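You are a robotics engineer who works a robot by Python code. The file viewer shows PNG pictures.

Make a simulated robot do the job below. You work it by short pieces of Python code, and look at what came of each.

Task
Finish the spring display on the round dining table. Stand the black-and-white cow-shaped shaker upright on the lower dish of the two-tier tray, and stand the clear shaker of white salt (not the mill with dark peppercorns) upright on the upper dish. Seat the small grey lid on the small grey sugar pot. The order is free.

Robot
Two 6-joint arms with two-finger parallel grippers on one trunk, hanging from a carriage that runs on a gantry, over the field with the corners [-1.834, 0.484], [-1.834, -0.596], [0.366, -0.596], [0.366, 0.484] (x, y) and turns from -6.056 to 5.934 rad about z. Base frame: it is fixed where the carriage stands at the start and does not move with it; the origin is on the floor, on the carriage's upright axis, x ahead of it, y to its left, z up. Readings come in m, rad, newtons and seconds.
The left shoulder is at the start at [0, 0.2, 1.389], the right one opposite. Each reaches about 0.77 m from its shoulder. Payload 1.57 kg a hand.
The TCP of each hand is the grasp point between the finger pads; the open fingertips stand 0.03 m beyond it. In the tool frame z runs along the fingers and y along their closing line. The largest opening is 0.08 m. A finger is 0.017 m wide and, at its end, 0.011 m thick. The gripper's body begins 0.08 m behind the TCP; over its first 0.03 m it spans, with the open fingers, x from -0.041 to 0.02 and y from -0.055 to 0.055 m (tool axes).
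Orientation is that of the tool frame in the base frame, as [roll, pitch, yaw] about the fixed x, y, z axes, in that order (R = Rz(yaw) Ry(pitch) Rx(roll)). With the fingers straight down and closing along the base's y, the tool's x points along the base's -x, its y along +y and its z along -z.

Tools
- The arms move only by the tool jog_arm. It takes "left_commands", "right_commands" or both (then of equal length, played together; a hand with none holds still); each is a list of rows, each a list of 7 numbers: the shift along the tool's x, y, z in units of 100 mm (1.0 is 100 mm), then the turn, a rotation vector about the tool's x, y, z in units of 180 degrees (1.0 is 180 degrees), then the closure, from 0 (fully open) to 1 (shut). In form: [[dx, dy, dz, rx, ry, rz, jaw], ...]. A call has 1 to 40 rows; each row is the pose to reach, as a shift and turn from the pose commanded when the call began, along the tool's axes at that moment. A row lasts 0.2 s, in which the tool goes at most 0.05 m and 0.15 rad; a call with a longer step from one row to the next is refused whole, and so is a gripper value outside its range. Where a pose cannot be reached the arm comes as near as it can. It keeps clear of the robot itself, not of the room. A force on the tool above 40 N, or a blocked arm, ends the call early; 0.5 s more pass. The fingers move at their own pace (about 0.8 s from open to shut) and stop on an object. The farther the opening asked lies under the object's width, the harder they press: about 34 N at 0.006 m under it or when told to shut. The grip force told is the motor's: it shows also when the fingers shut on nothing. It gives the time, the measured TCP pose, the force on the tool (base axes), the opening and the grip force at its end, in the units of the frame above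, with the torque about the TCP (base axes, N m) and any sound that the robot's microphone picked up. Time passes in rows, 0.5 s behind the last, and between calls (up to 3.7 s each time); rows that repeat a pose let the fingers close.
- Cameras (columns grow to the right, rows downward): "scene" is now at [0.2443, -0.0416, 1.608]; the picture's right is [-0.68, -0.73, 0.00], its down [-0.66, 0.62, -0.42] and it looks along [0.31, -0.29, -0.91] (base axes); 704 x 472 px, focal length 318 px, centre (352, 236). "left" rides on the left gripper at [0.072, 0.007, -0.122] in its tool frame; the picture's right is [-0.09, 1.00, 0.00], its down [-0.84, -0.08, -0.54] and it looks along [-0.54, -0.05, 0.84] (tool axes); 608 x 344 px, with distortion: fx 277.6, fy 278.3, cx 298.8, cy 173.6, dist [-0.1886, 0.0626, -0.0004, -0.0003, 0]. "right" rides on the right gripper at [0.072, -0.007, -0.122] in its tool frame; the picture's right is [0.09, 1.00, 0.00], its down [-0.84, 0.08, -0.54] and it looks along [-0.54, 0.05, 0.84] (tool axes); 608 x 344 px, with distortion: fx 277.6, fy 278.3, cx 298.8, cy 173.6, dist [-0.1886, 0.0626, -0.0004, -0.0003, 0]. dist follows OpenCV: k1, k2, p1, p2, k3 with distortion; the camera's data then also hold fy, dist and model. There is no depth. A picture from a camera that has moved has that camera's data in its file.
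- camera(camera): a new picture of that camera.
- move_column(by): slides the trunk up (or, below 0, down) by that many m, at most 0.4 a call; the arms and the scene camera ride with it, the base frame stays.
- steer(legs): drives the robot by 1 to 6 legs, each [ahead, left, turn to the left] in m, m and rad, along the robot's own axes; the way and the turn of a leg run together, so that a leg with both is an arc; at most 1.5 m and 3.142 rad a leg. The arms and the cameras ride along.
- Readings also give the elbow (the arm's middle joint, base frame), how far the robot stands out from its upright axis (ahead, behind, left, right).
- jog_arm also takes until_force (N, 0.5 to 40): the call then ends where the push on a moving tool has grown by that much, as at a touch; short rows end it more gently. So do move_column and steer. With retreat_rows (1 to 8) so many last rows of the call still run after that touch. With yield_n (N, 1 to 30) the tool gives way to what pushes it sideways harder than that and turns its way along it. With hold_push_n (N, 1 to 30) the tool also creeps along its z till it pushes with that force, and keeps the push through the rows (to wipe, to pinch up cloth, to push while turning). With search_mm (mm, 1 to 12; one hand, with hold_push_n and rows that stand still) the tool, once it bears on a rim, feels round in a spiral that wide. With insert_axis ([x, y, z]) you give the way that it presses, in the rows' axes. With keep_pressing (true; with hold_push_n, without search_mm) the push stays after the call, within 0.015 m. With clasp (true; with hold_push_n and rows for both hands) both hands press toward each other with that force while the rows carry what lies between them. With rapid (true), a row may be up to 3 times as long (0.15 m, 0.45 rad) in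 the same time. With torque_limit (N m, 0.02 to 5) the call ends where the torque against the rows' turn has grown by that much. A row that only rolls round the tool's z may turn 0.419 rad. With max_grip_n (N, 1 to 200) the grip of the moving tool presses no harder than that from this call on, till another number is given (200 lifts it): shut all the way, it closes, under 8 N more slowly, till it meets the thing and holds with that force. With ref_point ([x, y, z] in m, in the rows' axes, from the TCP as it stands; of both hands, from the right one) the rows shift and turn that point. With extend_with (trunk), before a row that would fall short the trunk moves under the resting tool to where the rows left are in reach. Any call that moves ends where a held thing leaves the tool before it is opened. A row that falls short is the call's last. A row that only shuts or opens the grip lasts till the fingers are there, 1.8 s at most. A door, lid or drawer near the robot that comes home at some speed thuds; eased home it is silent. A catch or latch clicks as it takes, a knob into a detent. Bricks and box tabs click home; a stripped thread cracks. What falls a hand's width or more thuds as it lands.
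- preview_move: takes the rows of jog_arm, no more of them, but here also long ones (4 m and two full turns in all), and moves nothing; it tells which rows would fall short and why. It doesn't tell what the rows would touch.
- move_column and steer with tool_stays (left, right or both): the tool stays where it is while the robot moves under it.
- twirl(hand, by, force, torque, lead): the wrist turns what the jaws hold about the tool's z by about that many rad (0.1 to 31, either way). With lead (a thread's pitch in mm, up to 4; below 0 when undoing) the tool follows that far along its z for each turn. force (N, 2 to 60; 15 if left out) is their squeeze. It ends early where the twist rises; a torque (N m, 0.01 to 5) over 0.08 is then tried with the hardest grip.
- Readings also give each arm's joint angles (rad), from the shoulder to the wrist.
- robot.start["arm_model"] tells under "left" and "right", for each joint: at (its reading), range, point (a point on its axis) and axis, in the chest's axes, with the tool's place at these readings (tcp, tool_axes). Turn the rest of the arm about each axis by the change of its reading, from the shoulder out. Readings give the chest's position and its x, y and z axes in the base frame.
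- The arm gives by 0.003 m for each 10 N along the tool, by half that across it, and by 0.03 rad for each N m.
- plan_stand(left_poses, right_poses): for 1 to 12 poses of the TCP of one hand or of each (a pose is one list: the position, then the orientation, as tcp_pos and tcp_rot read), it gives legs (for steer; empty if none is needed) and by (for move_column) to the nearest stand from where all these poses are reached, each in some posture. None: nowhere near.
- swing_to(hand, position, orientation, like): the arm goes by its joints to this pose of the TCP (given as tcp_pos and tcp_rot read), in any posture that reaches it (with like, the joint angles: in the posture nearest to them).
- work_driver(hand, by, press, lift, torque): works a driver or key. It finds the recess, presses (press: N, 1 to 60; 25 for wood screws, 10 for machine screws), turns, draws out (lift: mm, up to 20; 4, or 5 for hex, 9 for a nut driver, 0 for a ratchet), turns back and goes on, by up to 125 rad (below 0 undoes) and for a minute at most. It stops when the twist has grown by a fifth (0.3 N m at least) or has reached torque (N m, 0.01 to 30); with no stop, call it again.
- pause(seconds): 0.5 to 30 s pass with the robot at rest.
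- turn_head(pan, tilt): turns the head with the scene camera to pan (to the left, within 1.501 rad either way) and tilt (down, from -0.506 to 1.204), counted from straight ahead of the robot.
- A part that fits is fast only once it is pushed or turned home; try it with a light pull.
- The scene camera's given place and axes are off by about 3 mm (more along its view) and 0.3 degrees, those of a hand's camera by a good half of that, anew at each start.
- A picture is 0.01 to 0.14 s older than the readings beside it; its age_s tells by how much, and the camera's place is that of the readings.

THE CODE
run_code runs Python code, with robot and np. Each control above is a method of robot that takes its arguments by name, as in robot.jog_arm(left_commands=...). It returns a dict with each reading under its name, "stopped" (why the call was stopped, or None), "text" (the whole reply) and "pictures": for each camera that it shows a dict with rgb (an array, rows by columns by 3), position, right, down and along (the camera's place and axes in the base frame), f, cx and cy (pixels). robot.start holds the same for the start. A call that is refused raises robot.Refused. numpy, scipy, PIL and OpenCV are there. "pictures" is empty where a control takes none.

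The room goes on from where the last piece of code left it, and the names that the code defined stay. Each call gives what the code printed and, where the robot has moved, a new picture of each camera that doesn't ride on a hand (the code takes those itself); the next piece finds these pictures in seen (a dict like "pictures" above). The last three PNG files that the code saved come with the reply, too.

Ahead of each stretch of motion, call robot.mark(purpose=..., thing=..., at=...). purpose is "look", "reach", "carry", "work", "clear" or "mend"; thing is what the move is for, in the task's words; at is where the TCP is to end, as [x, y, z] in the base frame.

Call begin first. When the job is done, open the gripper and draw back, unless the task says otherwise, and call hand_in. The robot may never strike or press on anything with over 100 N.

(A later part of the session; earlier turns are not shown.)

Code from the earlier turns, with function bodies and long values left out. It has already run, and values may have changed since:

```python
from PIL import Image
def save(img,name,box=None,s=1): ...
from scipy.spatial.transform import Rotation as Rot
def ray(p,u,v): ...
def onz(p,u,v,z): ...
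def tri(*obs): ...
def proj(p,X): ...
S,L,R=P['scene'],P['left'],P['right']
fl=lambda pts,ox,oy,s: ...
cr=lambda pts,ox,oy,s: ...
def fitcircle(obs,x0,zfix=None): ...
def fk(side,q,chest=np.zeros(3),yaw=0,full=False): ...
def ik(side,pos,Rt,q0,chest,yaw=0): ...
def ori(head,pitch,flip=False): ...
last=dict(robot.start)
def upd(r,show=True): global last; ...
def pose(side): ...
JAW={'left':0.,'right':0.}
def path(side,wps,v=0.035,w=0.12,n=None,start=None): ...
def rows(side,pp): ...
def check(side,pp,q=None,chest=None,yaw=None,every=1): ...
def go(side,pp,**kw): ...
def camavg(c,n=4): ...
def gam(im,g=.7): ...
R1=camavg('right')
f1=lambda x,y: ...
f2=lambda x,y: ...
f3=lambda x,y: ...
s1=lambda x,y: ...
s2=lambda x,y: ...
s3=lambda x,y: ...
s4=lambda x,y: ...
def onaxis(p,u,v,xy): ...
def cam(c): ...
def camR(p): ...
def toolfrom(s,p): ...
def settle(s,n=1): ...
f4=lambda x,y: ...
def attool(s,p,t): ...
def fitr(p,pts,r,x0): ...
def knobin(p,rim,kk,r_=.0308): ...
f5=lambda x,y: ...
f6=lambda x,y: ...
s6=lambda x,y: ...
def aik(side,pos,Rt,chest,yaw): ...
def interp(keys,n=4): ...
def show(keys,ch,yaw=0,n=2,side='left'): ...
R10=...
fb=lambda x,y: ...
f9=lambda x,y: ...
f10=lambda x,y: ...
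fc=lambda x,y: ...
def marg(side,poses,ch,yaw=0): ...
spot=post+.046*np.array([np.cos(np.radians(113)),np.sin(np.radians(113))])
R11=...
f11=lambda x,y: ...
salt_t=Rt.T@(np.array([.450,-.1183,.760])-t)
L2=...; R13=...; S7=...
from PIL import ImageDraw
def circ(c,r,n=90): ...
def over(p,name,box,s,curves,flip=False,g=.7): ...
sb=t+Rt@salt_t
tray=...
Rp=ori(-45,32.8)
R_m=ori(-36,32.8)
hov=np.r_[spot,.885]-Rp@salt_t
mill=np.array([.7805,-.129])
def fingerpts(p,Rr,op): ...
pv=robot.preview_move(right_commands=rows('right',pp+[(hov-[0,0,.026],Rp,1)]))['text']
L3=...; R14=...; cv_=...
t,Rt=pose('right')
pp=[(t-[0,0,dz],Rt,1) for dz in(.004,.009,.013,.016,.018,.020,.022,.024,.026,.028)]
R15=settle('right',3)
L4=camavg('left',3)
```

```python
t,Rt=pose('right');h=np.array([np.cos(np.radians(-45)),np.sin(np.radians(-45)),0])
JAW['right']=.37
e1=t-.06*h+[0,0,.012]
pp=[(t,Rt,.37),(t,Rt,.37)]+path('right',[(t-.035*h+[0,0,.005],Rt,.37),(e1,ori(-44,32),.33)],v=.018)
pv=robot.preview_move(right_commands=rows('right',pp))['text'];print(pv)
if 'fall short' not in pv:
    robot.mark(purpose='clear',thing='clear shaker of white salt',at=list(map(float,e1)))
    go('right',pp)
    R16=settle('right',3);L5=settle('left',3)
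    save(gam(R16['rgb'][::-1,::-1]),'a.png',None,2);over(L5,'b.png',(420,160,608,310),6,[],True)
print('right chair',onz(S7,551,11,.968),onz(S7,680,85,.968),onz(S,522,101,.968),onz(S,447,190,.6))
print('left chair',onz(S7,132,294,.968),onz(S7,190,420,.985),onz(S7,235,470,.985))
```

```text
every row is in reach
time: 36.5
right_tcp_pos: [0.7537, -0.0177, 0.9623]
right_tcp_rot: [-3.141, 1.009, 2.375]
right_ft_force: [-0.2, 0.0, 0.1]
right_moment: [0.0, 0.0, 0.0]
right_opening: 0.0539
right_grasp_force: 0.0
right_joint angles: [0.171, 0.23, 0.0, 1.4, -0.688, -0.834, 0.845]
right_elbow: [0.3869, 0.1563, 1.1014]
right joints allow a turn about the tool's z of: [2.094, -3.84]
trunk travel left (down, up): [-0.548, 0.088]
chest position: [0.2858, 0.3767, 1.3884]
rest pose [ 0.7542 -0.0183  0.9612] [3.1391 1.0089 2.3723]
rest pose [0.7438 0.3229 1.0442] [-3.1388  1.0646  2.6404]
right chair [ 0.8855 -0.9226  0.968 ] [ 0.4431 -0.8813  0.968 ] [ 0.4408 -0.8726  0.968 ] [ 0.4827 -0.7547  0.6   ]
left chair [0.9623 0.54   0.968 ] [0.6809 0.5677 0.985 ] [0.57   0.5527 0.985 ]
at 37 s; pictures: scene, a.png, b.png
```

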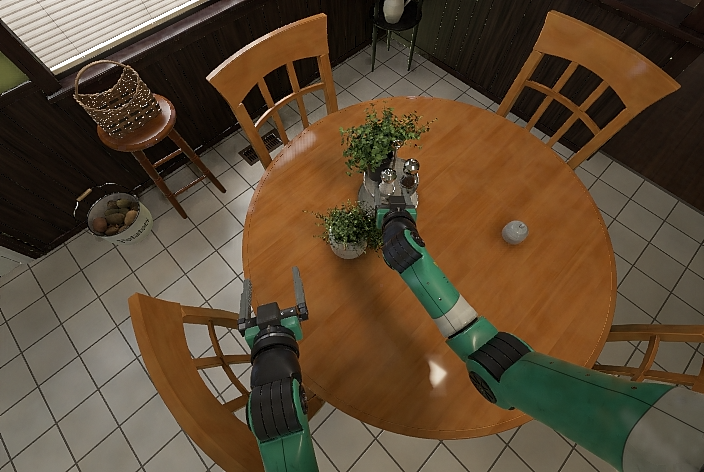

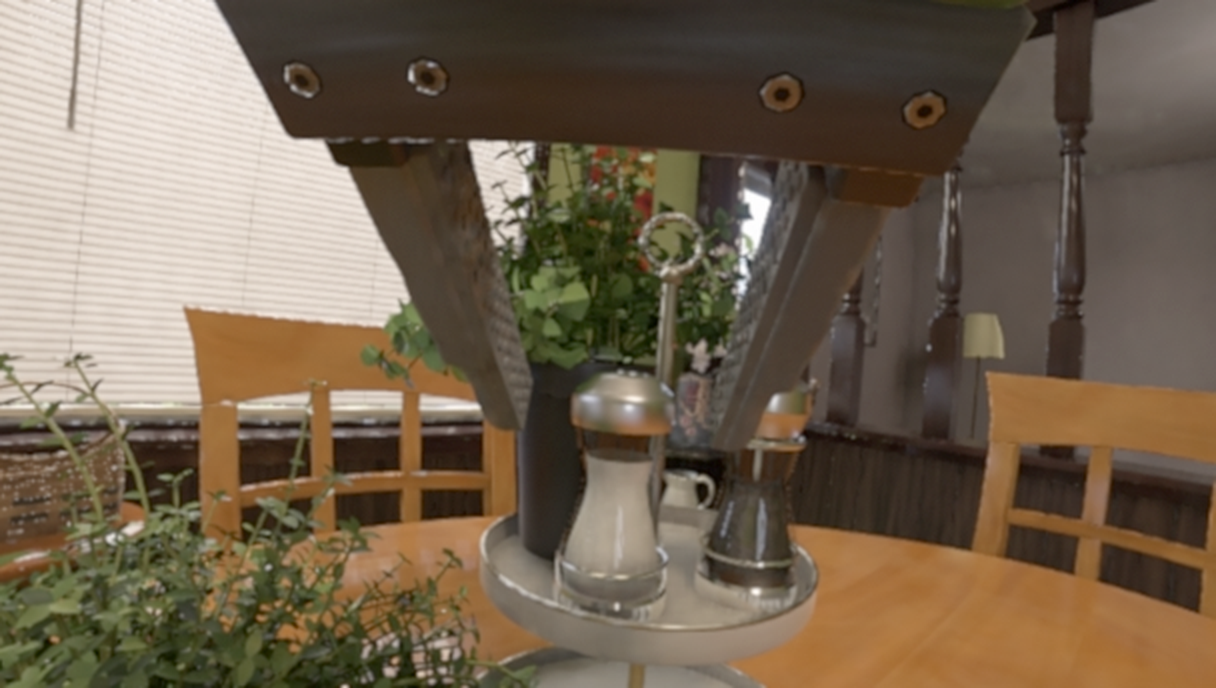

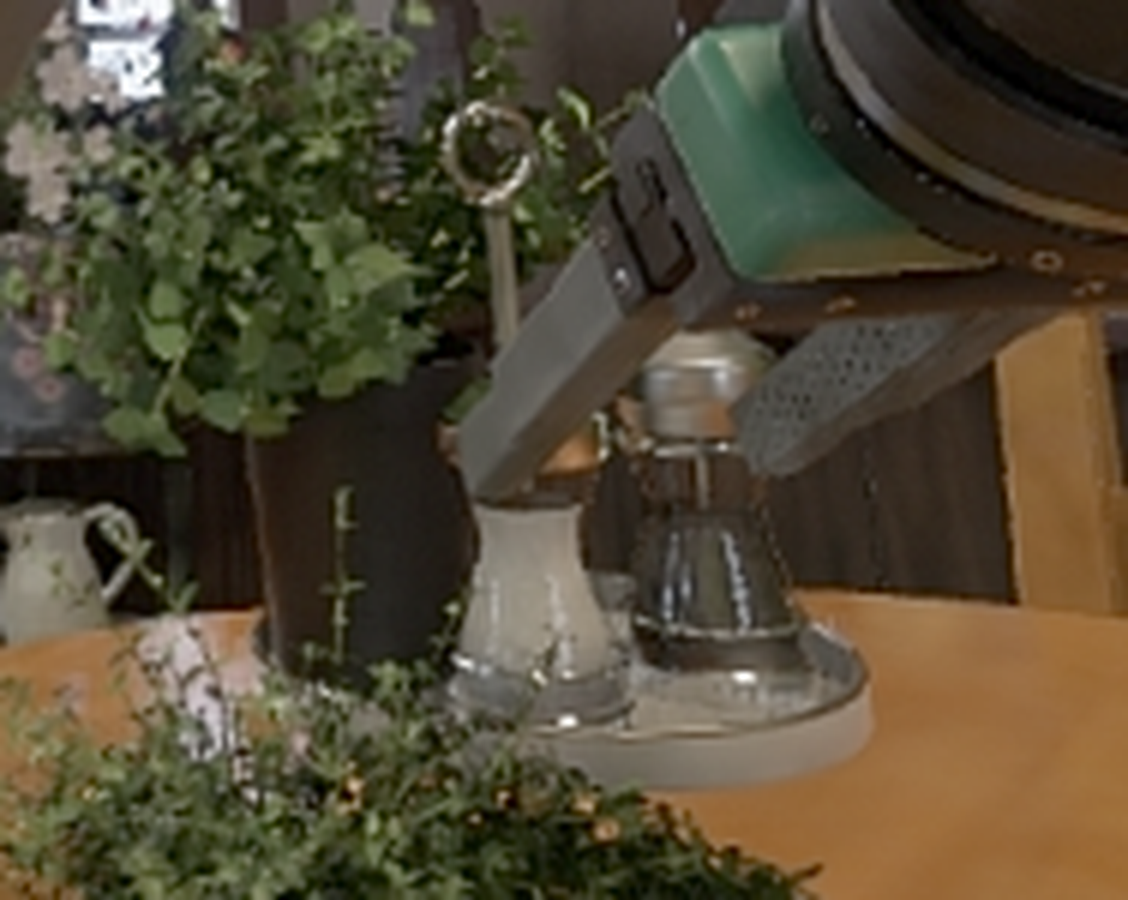

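```python
cow=np.array([.400,.033,.797]);RC=ori(-90,30);DZ=.11
pre=cow-.085*RC[:,2]+[0,0,.003]
pr=path('right',[((.685,-.04,.972),ori(-42,31),.2),((.58,-.19,.99),ori(-55,32),0),((.43,-.275,1.0),ori(-72,33),0),((.30,-.30,1.0),ori(-88,33),0)],v=.036)
pl=path('left',[((.61,.20,1.01),ori(-56,28),.1),(pre+[0,0,DZ],RC,.22)],n=len(pr))
print(len(pr));check('right',pr,every=3);check('left',pl,every=3)
print(robot.preview_move(right_commands=rows('right',pr),left_commands=rows('left',pl))['text'])
ch=np.array(last['chest position'])-[0,0,DZ]
show([(*pre,-90,30),(*(cow-.008*RC[:,2]),-90,30)],ch)
for b in[(.33,-.05),(.33,-.12),(.30,-.15)]:
    print(b);show([(.66,-.10,.825,-14,30),(.77,-.126,.825,-14,30),(.77,-.126,.80,-14,30)],(*b,ch[2]))
```

```text
21
0 [ 0.747 -0.019  0.962] q [ 0.19  0.21  1.43 -0.66 -0.83  0.81] err 0.0000 elbow [0.377 0.159 1.099] wrist [0.609 0.112 1.082]
3 [ 0.691 -0.037  0.971] q [ 0.3   0.02  1.69 -0.51 -0.8   0.6 ] err 0.0000 elbow [0.322 0.165 1.086] wrist [0.548 0.092 1.087]
6 [ 0.632 -0.109  0.982] q [ 0.59 -0.03  1.8  -0.26 -0.78  0.3 ] err 0.0000 elbow [0.304 0.164 1.085] wrist [0.5   0.03  1.099]
9 [ 0.575 -0.194  0.991] q [ 0.86  0.04  1.77 -0.13 -0.8   0.14] err 0.0000 elbow [0.314 0.143 1.087] wrist [ 0.467 -0.037  1.11 ]
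12 [ 0.491 -0.25   0.998] q [ 1.1   0.06  1.79 -0.03 -0.85  0.03] err 0.0000 elbow [0.306 0.132 1.088] wrist [ 0.411 -0.079  1.12 ]
15 [ 0.397 -0.284  1.   ] q [ 1.33  0.06  1.8   0.01 -0.86 -0.01] err 0.0000 elbow [0.296 0.127 1.088] wrist [ 0.351 -0.101  1.123]
18 [ 0.32  -0.298  1.   ] q [ 1.49  0.07  1.79  0.01 -0.86 -0.01] err 0.0000 elbow [0.288 0.124 1.088] wrist [ 0.305 -0.11   1.123]
20 [ 0.3 -0.3  1. ] q [ 1.53  0.07  1.79  0.   -0.86 -0.  ] err 0.0000 elbow [0.286 0.123 1.088] wrist [ 0.293 -0.111  1.123]
0 [0.741 0.319 1.043] q [-0.51  0.2   1.74  0.   -0.88  0.  ] err 0.0000 elbow [0.368 0.53  1.098] wrist [0.569 0.416 1.152]
3 [0.711 0.286 1.036] q [-0.57  0.17  1.75  0.06 -0.84 -0.06] err 0.0000 elbow [0.357 0.53  1.095] wrist [0.551 0.402 1.144]
6 [0.657 0.235 1.022] q [-0.69  0.13  1.74  0.16 -0.79 -0.17] err 0.0000 elbow [0.342 0.531 1.092] wrist [0.522 0.38  1.128]
9 [0.599 0.193 1.007] q [-0.8   0.09  1.72  0.27 -0.75 -0.3 ] err 0.0000 elbow [0.33  0.532 1.09 ] wrist [0.494 0.362 1.113]
12 [0.537 0.158 0.99 ] q [-0.91  0.07  1.67  0.37 -0.72 -0.42] err 0.0000 elbow [0.321 0.532 1.089] wrist [0.465 0.343 1.097]
15 [0.47  0.129 0.972] q [-1.04  0.07  1.6   0.47 -0.7  -0.54] err 0.0000 elbow [0.315 0.528 1.089] wrist [0.434 0.322 1.081]
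18 [0.414 0.11  0.957] q [-1.15  0.09  1.54  0.54 -0.68 -0.63] err 0.0000 elbow [0.312 0.522 1.09 ] wrist [0.407 0.306 1.068]
20 [0.4   0.107 0.952] q [-1.17  0.09  1.52  0.56 -0.67 -0.65] err 0.0000 elbow [0.311 0.52  1.09 ] wrist [0.4   0.302 1.065]
every row is in reach
[0.4   0.107 0.842] [-1.18  0.09  1.51  0.56 -0.67 -0.66] [-2.58  0.67  2.48] elbow [0.31 0.52 0.98]
[0.4   0.073 0.822] [-1.22  0.22  1.26  0.62 -0.54 -0.73] [-2.52  0.54  2.41] elbow [0.32 0.48 0.99]
[0.4   0.04  0.801] [-1.25  0.38  0.92  0.81 -0.39 -0.94] [-2.33  0.39  2.2 ] elbow [0.33 0.44 1.01]
(0.33, -0.05)
[ 0.66  -0.1    0.825] [-0.96 -0.07  1.63 -0.86 -0.85  1.06] [ 2.28  0.85 -2.08] elbow [0.34 0.14 0.97]
[ 0.715 -0.113  0.825] [-0.83  0.08  1.46 -0.79 -0.74  0.96] [ 2.35  0.74 -2.18] elbow [0.37 0.11 0.98]
[ 0.77  -0.126  0.825] [-0.74  0.25  1.22 -0.77 -0.63  0.93] [ 2.37  0.63 -2.21] elbow [0.41 0.08 0.99]
[ 0.77  -0.126  0.812] [-0.74  0.27  1.14 -0.83 -0.59  1.01] [ 2.31  0.59 -2.14] elbow [0.41 0.07 1.  ]
[ 0.77  -0.126  0.8  ] [-0.74  0.29  1.06 -0.91 -0.55  1.1 ] [ 2.23  0.55 -2.04] elbow [0.42 0.07 1.  ]
(0.33, -0.12)
[ 0.66  -0.1    0.825] [-0.75 -0.24  1.79 -0.72 -0.7   0.87] [ 2.42  0.7  -2.28] elbow [0.3  0.11 0.98]
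[ 0.715 -0.113  0.825] [-0.64 -0.08  1.64 -0.6  -0.63  0.71] [ 2.55  0.63 -2.44] elbow [0.34 0.07 0.97]
[ 0.77  -0.126  0.825] [-0.56  0.1   1.43 -0.53 -0.57  0.62] [ 2.61  0.57 -2.52] elbow [0.38 0.05 0.98]
[ 0.77  -0.126  0.812] [-0.56  0.11  1.37 -0.58 -0.52  0.68] [ 2.57  0.52 -2.47] elbow [0.39 0.04 0.98]
[ 0.77  -0.126  0.8  ] [-0.56  0.12  1.3  -0.64 -0.47  0.75] [ 2.5   0.47 -2.4 ] elbow [0.39 0.04 0.98]
(0.3, -0.15)
[ 0.66  -0.1    0.825] [-0.54 -0.23  1.78 -0.48 -0.58  0.56] [ 2.66  0.58 -2.58] elbow [0.27 0.07 0.98]
[ 0.715 -0.113  0.825] [-0.47 -0.05  1.6  -0.38 -0.55  0.44] [ 2.76  0.55 -2.7 ] elbow [0.32 0.04 0.97]
[ 0.77  -0.126  0.825] [-0.43  0.14  1.38 -0.34 -0.5   0.39] [ 2.81  0.5  -2.75] elbow [0.37 0.02 0.98]
[ 0.77  -0.126  0.812] [-0.43  0.15  1.31 -0.38 -0.45  0.43] [ 2.77  0.45 -2.71] elbow [0.37 0.02 0.98]
[ 0.77  -0.126  0.8  ] [-0.43  0.17  1.24 -0.43 -0.39  0.49] [ 2.71  0.39 -2.65] elbow [0.38 0.02 0.99]
at 37 s; pictures: scene
```

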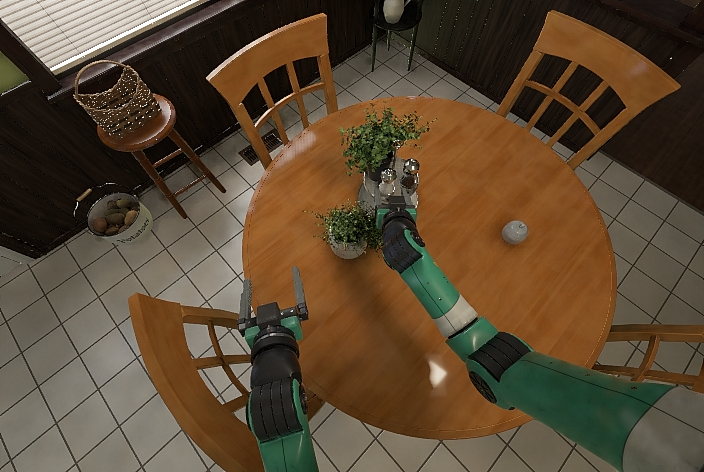

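```python
robot.mark(purpose='reach',thing='black-and-white cow-shaped shaker',at=list(map(float,cow-.008*RC[:,2])))
r=upd(robot.jog_arm(right_commands=rows('right',pr),left_commands=rows('left',pl)));JAW.update(left=.22,right=0)
if r['stopped'] is None:
    r=upd(robot.move_column(by=-DZ))
L6=settle('left',3);S9=camavg('scene');R17=settle('right',1)
save(gam(L6['rgb'][::-1,::-1]),'a.png',None,2)
save(gam(L6['rgb'][::-1,::-1]),'b.png',(220,150,400,320),6)
u,v=proj(S9,cow)[0].astype(int);print(u,v);save(gam(S9['rgb']),'c.png',(u-50,v-40,u+40,v+50),10)
```

```text
time: 41.3
left_tcp_pos: [0.4008, 0.1074, 0.9513]
left_tcp_rot: [-3.141, 1.045, 1.573]
left_ft_force: [0.3, -0.6, -0.6]
left_moment: [-0.01, 0.02, 0.0]
left_opening: 0.064
left_grasp_force: 0.0
left_joint angles: [-1.168, 0.084, 0.0, 1.518, 0.564, -0.67, -0.665]
left_elbow: [0.3089, 0.5239, 1.0893]
right_tcp_pos: [0.2991, -0.2969, 1.0012]
right_tcp_rot: [3.136, 0.997, 1.601]
right_ft_force: [0.2, -0.7, 0.8]
right_moment: [0.0, -0.03, 0.0]
right_opening: 0.0778
right_grasp_force: 0.1
right_joint angles: [1.534, 0.051, 0.0, 1.81, 0.012, -0.866, -0.009]
right_elbow: [0.2852, 0.1264, 1.0891]
left joints allow a turn about the tool's z of: [2.269, -3.665]
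right joints allow a turn about the tool's z of: [2.967, -2.967]
trunk travel left (down, up): [-0.548, 0.088]
robot x, y, heading: [0.2869, 0.3756, -0.007]
stands out: [0.285, 0.094, 0.282, 0.703]
chest position: [0.2858, 0.3768, 1.3884]
chest axes: [[1.0, -0.0084, 0.0], [0.0084, 1.0, 0.0], [0.0, 0.0, 1.0]]
head pan, tilt: [-0.754, 1.133]
time: 43.1
left_tcp_pos: [0.4021, 0.108, 0.8418]
left_tcp_rot: [3.141, 1.047, 1.571]
left_ft_force: [0.0, 0.6, 0.3]
left_moment: [0.03, 0.02, 0.04]
left_opening: 0.064
left_grasp_force: 0.1
left_joint angles: [-1.166, 0.082, 0.0, 1.524, 0.562, -0.674, -0.661]
left_elbow: [0.3098, 0.5207, 0.9797]
right_tcp_pos: [0.2998, -0.2976, 0.8935]
right_tcp_rot: [3.136, 0.997, 1.601]
right_ft_force: [-0.3, 0.6, 1.0]
right_moment: [-0.02, 0.02, -0.02]
right_opening: 0.0778
right_grasp_force: 0.1
right_joint angles: [1.534, 0.052, 0.0, 1.817, 0.01, -0.871, -0.007]
right_elbow: [0.2856, 0.1271, 0.9778]
trunk travel left (down, up): [-0.438, 0.198]
robot x, y, heading: [0.2869, 0.3756, -0.007]
stands out: [0.285, 0.094, 0.282, 0.704]
chest position: [0.2865, 0.3752, 1.2776]
chest axes: [[1.0, -0.0084, 0.0], [0.0084, 1.0, 0.0], [0.0, 0.0, 1.0]]
head pan, tilt: [-0.754, 1.133]
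rest pose [0.4006 0.1078 0.8431] [-3.1379  1.0477  1.5759]
rest pose [ 0.3006 -0.2978  0.8901] [3.1327 0.994  1.6013]
494 327
at 43 s; pictures: scene, a.png, b.png, c.png
```

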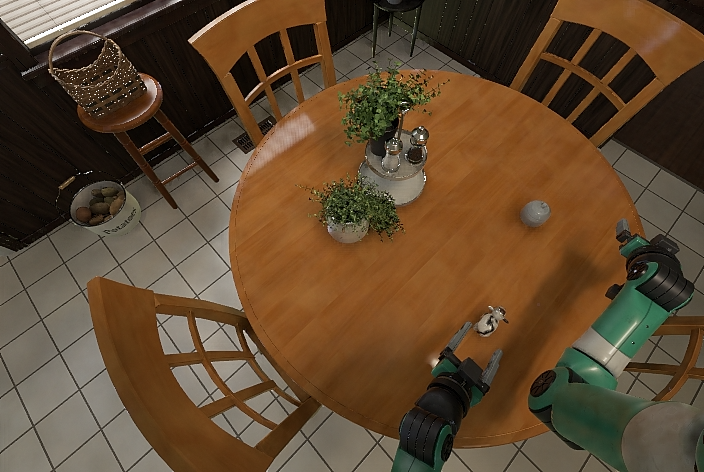

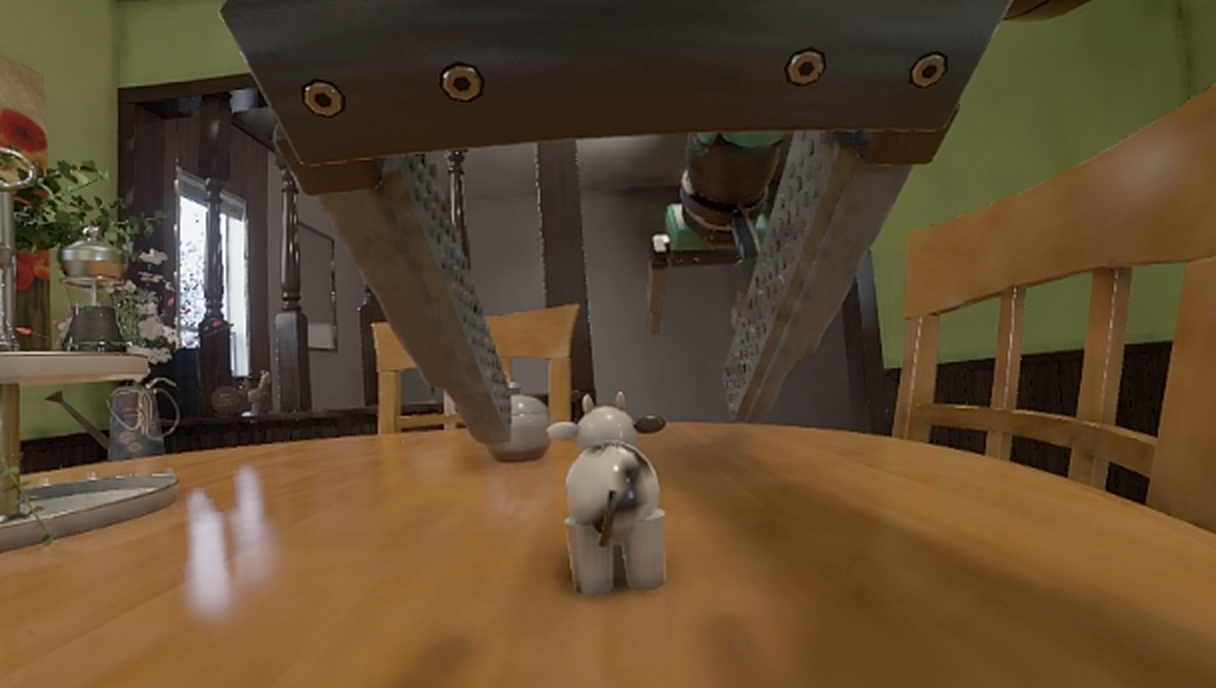

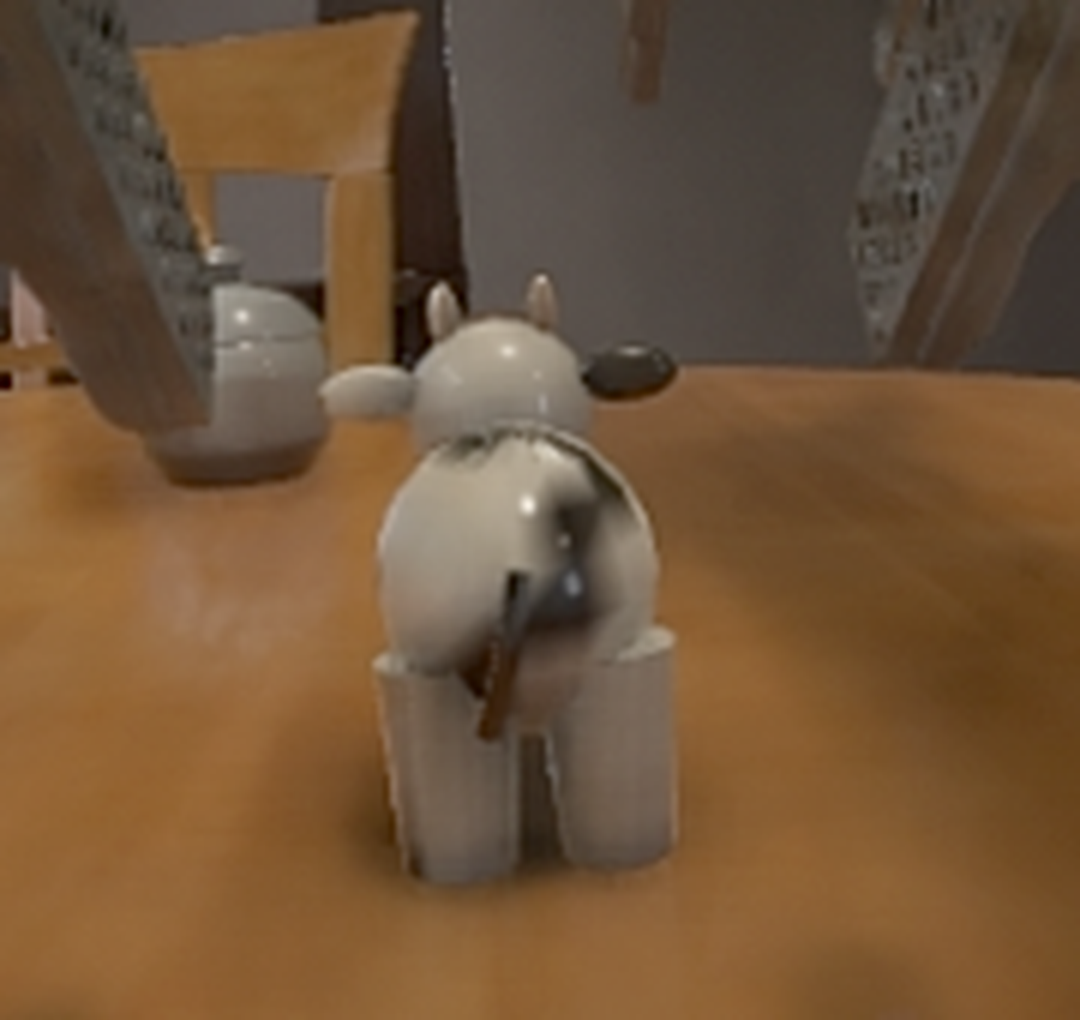

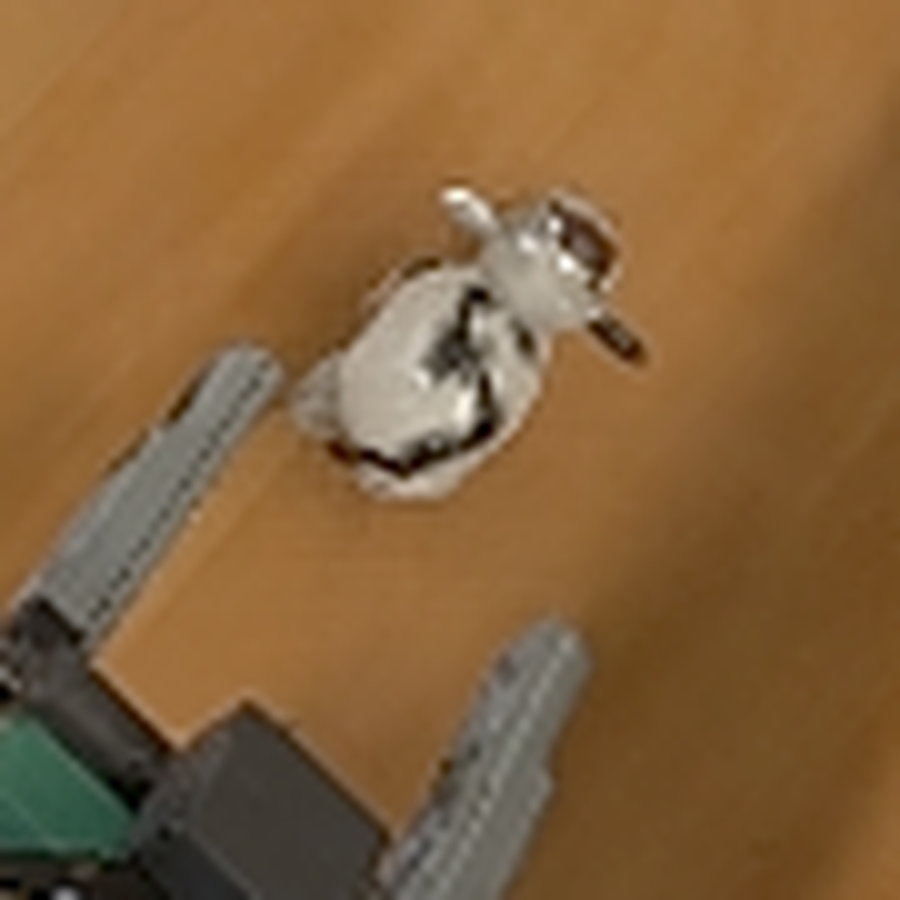

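```python
g6=lambda x,y:fl([(x,y)],220,150,6)[0]
print('horn',tri((L6,*g6(540,275)),(R10,*fc(545,155)),(R1,*f3(472,190))),tri((L6,*g6(440,283)),(R10,*fc(680,85)),(R1,*f3(592,150))))
print('body',tri((L6,*g6(518,565)),(R10,*fc(425,435)),(R1,*f3(355,500))))
print('rear foot',tri((L6,*g6(620,845)),(R10,*fc(275,750))))
def ony(p,u,v,y):
    o,d=ray(p,u,v);return o+d*(y-o[1])/d[1]
for n,a,b,y in[('body',(378,575),(659,560),.034),('rear legs',(372,667),(678,638),.047),('ears',(320,395),(680,370),.007),('feet rear edge',(460,884),(620,870),.055),('tail',(517,575),(488,738),.063)]:
    A=ony(L6,*g6(*a),y);B=ony(L6,*g6(*b),y);print(n,(A+B)/2,np.linalg.norm(A-B))
t,Rt=pose('left')
for q in[(212,420),(214,290),(882,358),(848,230)]:
    o,d=ray(L6,*g6(*q));o=Rt.T@(o-t);d=Rt.T@d;print('tip',o+d*(0.03-o[2])/d[2])
# upper dish edge top/bottom, from two nearly level views
print('R11 dish edge',[onaxis(R11,*f11(*q),[.815,-.032]) for q in[(510,200),(510,238)]])
over(L6,'a.png',(0,150,110,290),8,tray+[(circ([.8222,-.108,.861],.0765),'cyan'),(circ([.8222,-.108,.76],.0915),'cyan')],True)
over(R11,'b.png',(280,140,400,250),9,tray+[(circ([.8222,-.108,.861],.0765),'cyan'),(circ([.8222,-.108,.76],.0915),'cyan')],True)
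```

```text
horn (array([0.3963, 0.0102, 0.8304]), [0.0013, 0.0013, 0.0001]) (array([0.4108, 0.0105, 0.8301]), [0.0014, 0.001, 0.0005])
body (array([0.4026, 0.0372, 0.7944]), [0.002, 0.0013, 0.0008])
rear foot (array([0.3942, 0.0505, 0.7627]), [0.0005, 0.0005])
body [0.4039 0.034  0.7947] 0.036511438630993334
rear legs [0.4041 0.047  0.787 ] 0.03759284984393694
ears [0.4039 0.007  0.816 ] 0.05254308943674269
feet rear edge [0.4047 0.055  0.7617] 0.019091289797004585
tail [0.407  0.063  0.7911] 0.01896832360752393
tip [0.006  0.0331 0.03  ]
tip [-0.0084  0.0329  0.03  ]
tip [ 0.0056 -0.034   0.03  ]
tip [-0.0092 -0.0333  0.03  ]
R11 dish edge [array([ 0.815 , -0.0319,  0.8735]), array([ 0.8152, -0.0329,  0.8592])]
at 43 s; pictures: a.png, b.png
```

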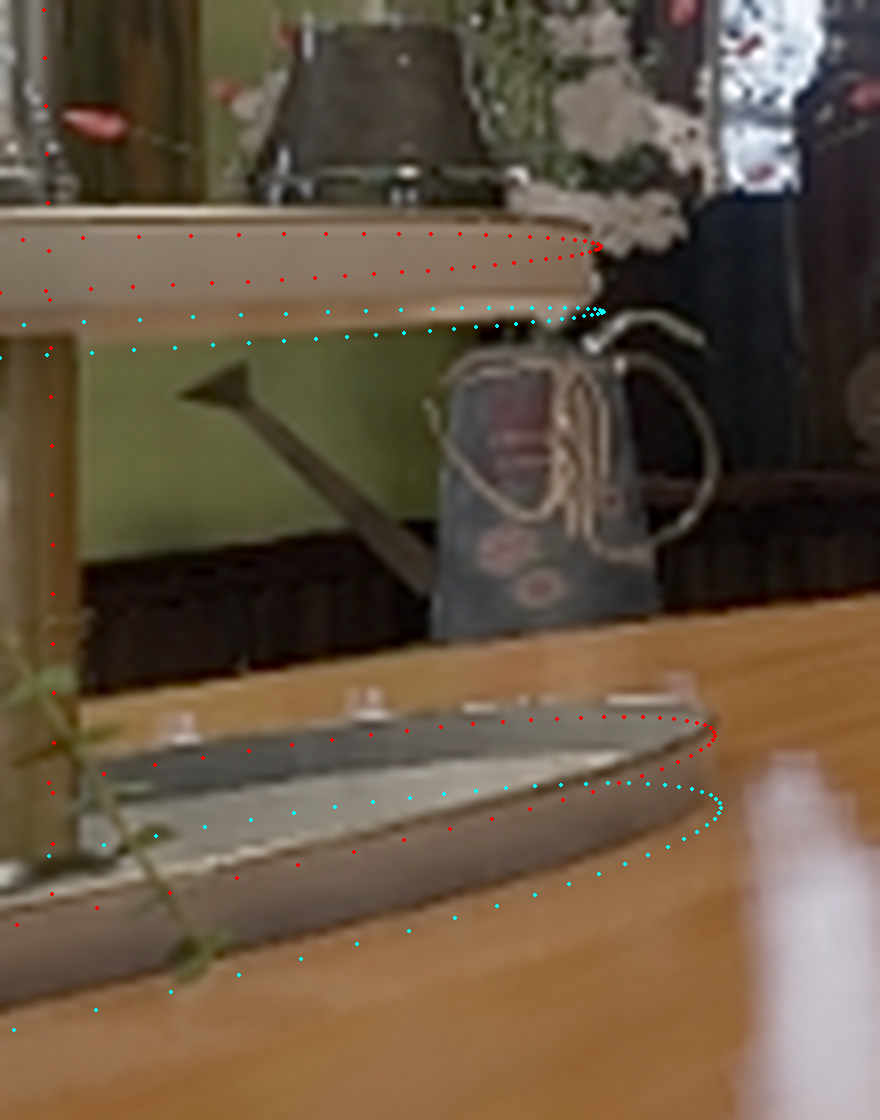

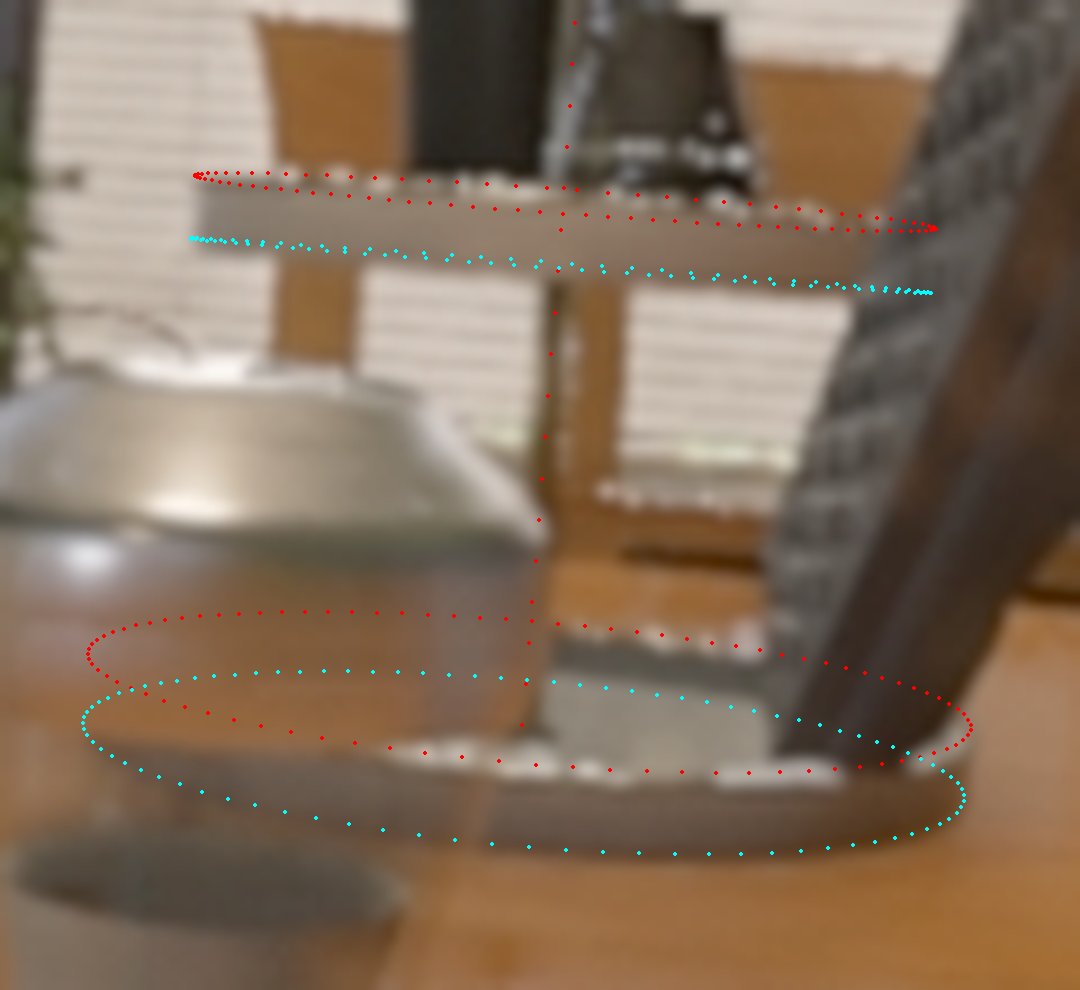

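```python
cow=np.array([.4035,.035,.7945])
g=cow-RC@np.array([-.0015,0,.007])
pp=path('left',[(g,RC,.28)],v=.02)
pv=robot.preview_move(left_commands=rows('left',pp))['text'];print(pv)
if 'fall short' not in pv:
    robot.mark(purpose='reach',thing='black-and-white cow-shaped shaker',at=list(map(float,g)))
    go('left',pp)
    L7=settle('left',3);S10=camavg('scene');print(g)
    save(gam(L7['rgb'][::-1,::-1]),'a.png',(220,100,400,280),6)
    save(gam(S10['rgb']),'c.png',(444,287,534,377),10)
```

```text
every row is in reach
time: 44.9
left_tcp_pos: [0.4056, 0.0442, 0.7951]
left_tcp_rot: [3.128, 1.045, 1.565]
left_ft_force: [-0.3, -0.5, -0.3]
left_moment: [-0.01, 0.0, 0.01]
left_opening: 0.0581
left_grasp_force: 0.0
left_joint angles: [-1.229, 0.37, 0.0, 0.906, 0.852, -0.379, -0.991]
left_elbow: [0.337, 0.4434, 1.0069]
left joints allow a turn about the tool's z of: [1.92, -4.014]
trunk travel left (down, up): [-0.438, 0.198]
chest position: [0.2865, 0.3753, 1.2779]
rest pose [0.4054 0.0434 0.794 ] [3.133  1.043  1.5654]
[0.4035 0.0418 0.7967]
at 45 s; pictures: scene, a.png, c.png
```

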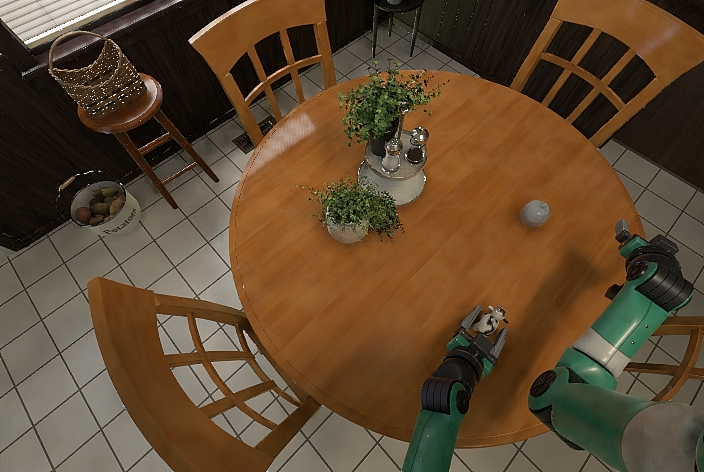

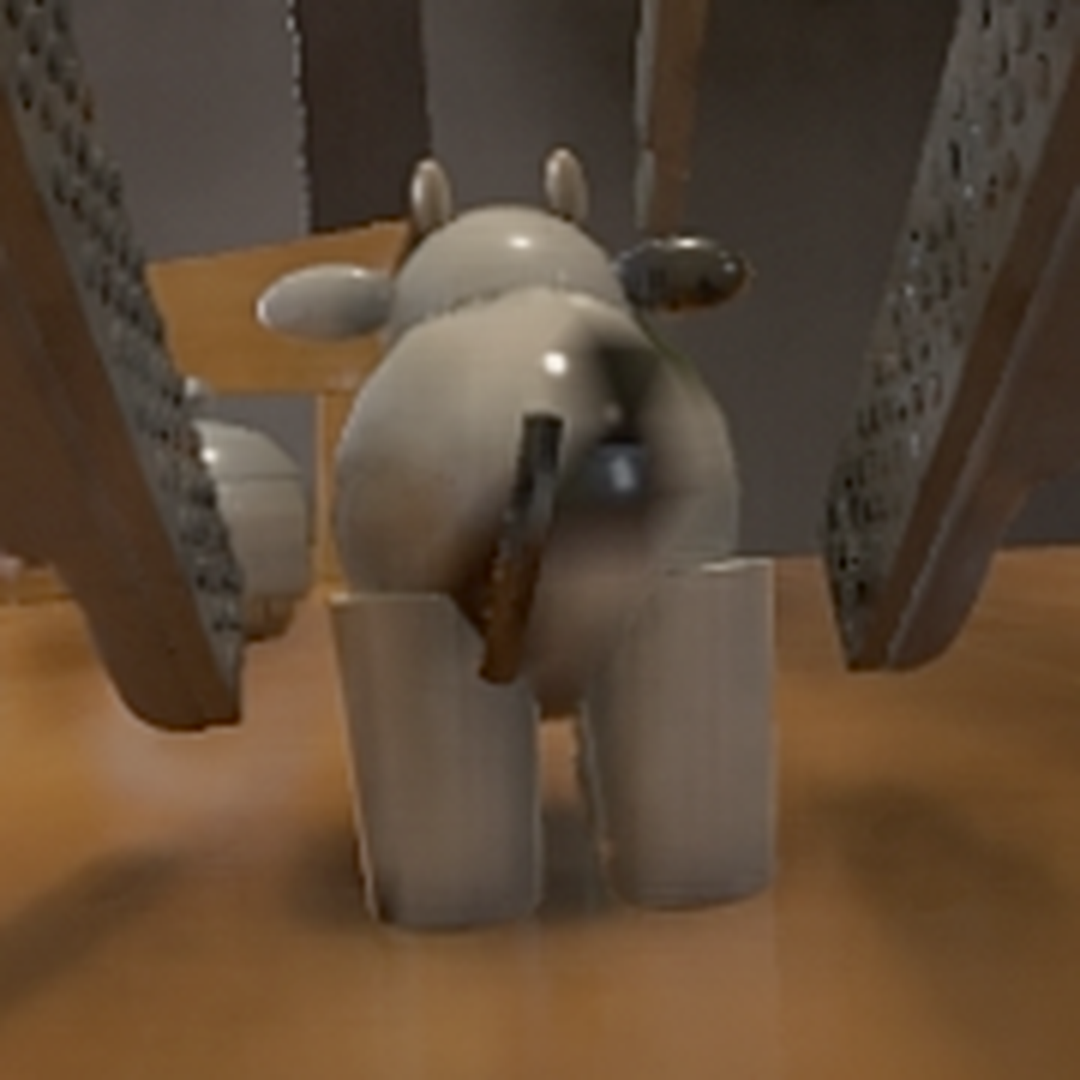

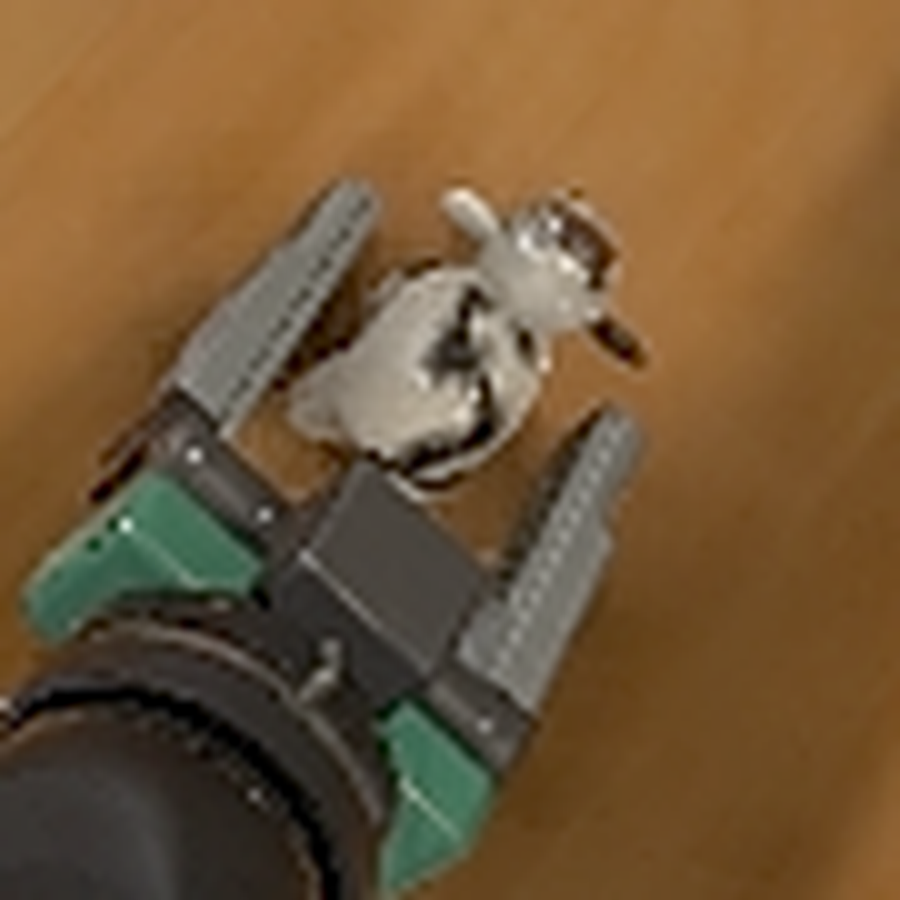

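```python
g7=lambda x,y:fl([(x,y)],220,100,6)[0]
t,Rt=pose('left')
k=ony(L7,*g7(537,500),.036);kt_=Rt.T@(k-t);print(k,kt_)
gp=t+Rt@np.array([np.clip(kt_[0]+.0015,-.003,.003),kt_[1]+.0003,0]);print(gp-t)
go('left',[(gp,Rt,0.36),(gp,Rt,1.0),(gp,Rt,1.0)],max_grip_n=22)
L8=settle('left',3)
save(gam(L8['rgb'][::-1,::-1]),'a.png',(220,100,400,280),6)
```

```text
[0.4055 0.036  0.7928] [-0.0027  0.0001  0.007 ]
[ 0.0004 -0.0006  0.001 ]
time: 46.3
left_tcp_pos: [0.4052, 0.0419, 0.7953]
left_tcp_rot: [3.13, 1.045, 1.565]
left_ft_force: [0.1, 0.2, -0.2]
left_mean force: [0.42, 0.35, -0.02]
left_moment: [-0.02, 0.05, 0.01]
left_opening: 0.0347
left_grasp_force: 19.7
left_joint angles: [-1.23, 0.379, 0.0, 0.892, 0.86, -0.375, -1.0]
left_elbow: [0.3345, 0.4409, 1.0118]
left joints allow a turn about the tool's z of: [1.92, -4.014]
trunk travel left (down, up): [-0.438, 0.198]
chest position: [0.2865, 0.3753, 1.2779]
rest pose [0.4042 0.0402 0.7953] [3.1338 1.0423 1.5661]
at 46 s; pictures: scene, a.png
```

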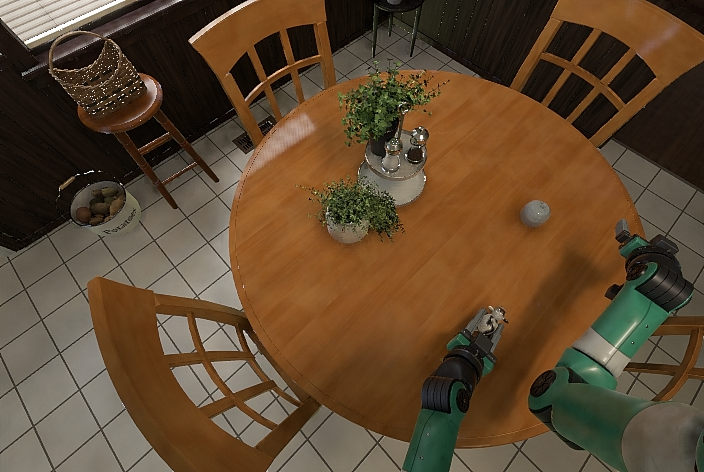

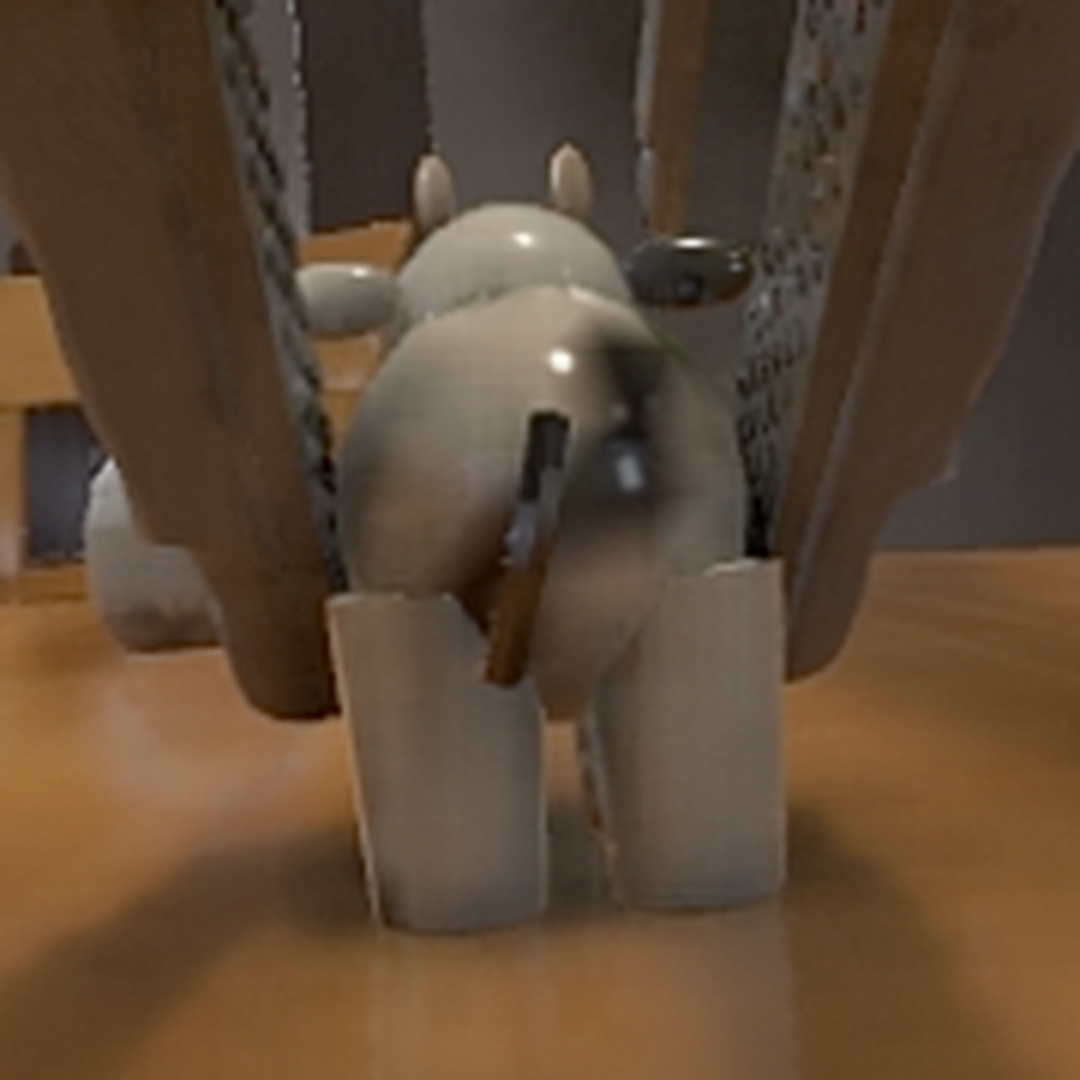

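```python
t,Rt=pose('left');tg=t.copy();Rg=Rt.copy()
cow_t=np.array([-.001,0,.007])
Rz=lambda a:Rot.from_euler('z',a,degrees=True).as_matrix()
def oriC(hd): return Rz(hd+90)@Rg
psi=-16;h=Rz(psi)[:,0];lf=Rz(psi)[:,1]
cfin=np.r_[.8222,-.108,0]-.045*h-.029*lf;tfin=cfin-.006*h+[0,0,tg[2]+.003];print(cfin,tfin)
b0=np.array(last['chest position']);y0=np.degrees(-.008);b1=np.array([.352,-.065,b0[2]]);TH=30
Tafter=np.array([.63,-.11,tg[2]+.035]);hd_after=-28
Tbefore=b0+Rz(-TH)@(Tafter-b1);print(Tbefore)
pp=path('left',[(t+[.004,.008,.022],oriC(-89),1),(Tbefore,oriC(hd_after-TH),1)],v=.025,w=.1)
print(robot.preview_move(left_commands=rows('left',pp))['text'])
th=np.radians(TH);leg=(Rz(-y0-TH/2)@(b1-b0))[:2]/(np.sin(th/2)/(th/2));print(leg)
rt=np.array(last['right_tcp_pos'])
for s in np.linspace(0.001,1,6):
    b=b0+Rz(y0+TH*s/2)@np.r_[leg*s,0]*np.sin(th*s/2)/(th*s/2);print(b.round(3),'cow',(b+Rz(TH*s)@(Tbefore-b0)).round(3),'right',(b+Rz(TH*s)@(rt-b0)).round(3))
show([(*Tafter,hd_after,30),(*(tfin-.09*h+[0,0,.02]),psi,30),(*(tfin+[0,0,.02]),psi,30),(*(tfin-[0,0,.005]),psi,30),(*(tfin-.12*h+[0,0,.03]),psi,30)],b1,np.radians(y0+TH))
```

```text
[ 0.7709 -0.1235  0.    ] [ 0.7652 -0.1218  0.7983]
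[0.5048 0.1973 0.8303]
every row is in reach
[-0.0477 -0.4477]
[0.286 0.375 1.278] cow [0.505 0.197 0.83 ] right [ 0.3   -0.297  0.891]
[0.281 0.285 1.278] cow [0.517 0.131 0.83 ] right [ 0.365 -0.382  0.891]
[0.285 0.195 1.278] cow [0.535 0.067 0.83 ] right [ 0.438 -0.459  0.891]
[0.298 0.106 1.278] cow [0.561 0.005 0.83 ] right [ 0.519 -0.529  0.891]
[0.321 0.019 1.278] cow [ 0.592 -0.055  0.83 ] right [ 0.606 -0.589  0.891]
[ 0.352 -0.065  1.278] cow [ 0.63 -0.11  0.83] right [ 0.7   -0.64   0.891]
[ 0.63 -0.11  0.83] [-1.07 -0.09  1.68 -0.11 -0.54  0.13] [ 3.03  0.54 -3.01] elbow [0.26 0.11 0.97]
[ 0.654 -0.104  0.824] [-1.08 -0.03  1.58 -0.31 -0.53  0.36] [ 2.83  0.53 -2.78] elbow [0.28 0.09 0.97]
[ 0.679 -0.097  0.818] [-1.08  0.05  1.46 -0.5  -0.54  0.58] [ 2.64  0.54 -2.56] elbow [0.3  0.08 0.98]
[ 0.722 -0.109  0.818] [-1.04  0.21  1.26 -0.48 -0.48  0.56] [ 2.66  0.48 -2.58] elbow [0.34 0.06 0.99]
[ 0.765 -0.122  0.818] [-1.01  0.39  0.98 -0.53 -0.38  0.61] [ 2.61  0.38 -2.53] elbow [0.38 0.04 1.01]
[ 0.765 -0.122  0.806] [-1.01  0.41  0.89 -0.64 -0.32  0.72] [ 2.5   0.32 -2.42] elbow [0.39 0.04 1.01]
[ 0.765 -0.122  0.793] [-1.01  0.44  0.77 -0.82 -0.26  0.92] [ 2.32  0.26 -2.22] elbow [0.39 0.03 1.02]
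[ 0.708 -0.105  0.811] [-1.06  0.16  1.29 -0.51 -0.47  0.6 ] [ 2.63  0.47 -2.54] elbow [0.32 0.07 0.98]
[ 0.65  -0.089  0.828] [-1.12 -0.05  1.62 -0.5  -0.61  0.59] [ 2.64  0.61 -2.55] elbow [0.27 0.1  0.97]
at 46 s; pictures: scene
```

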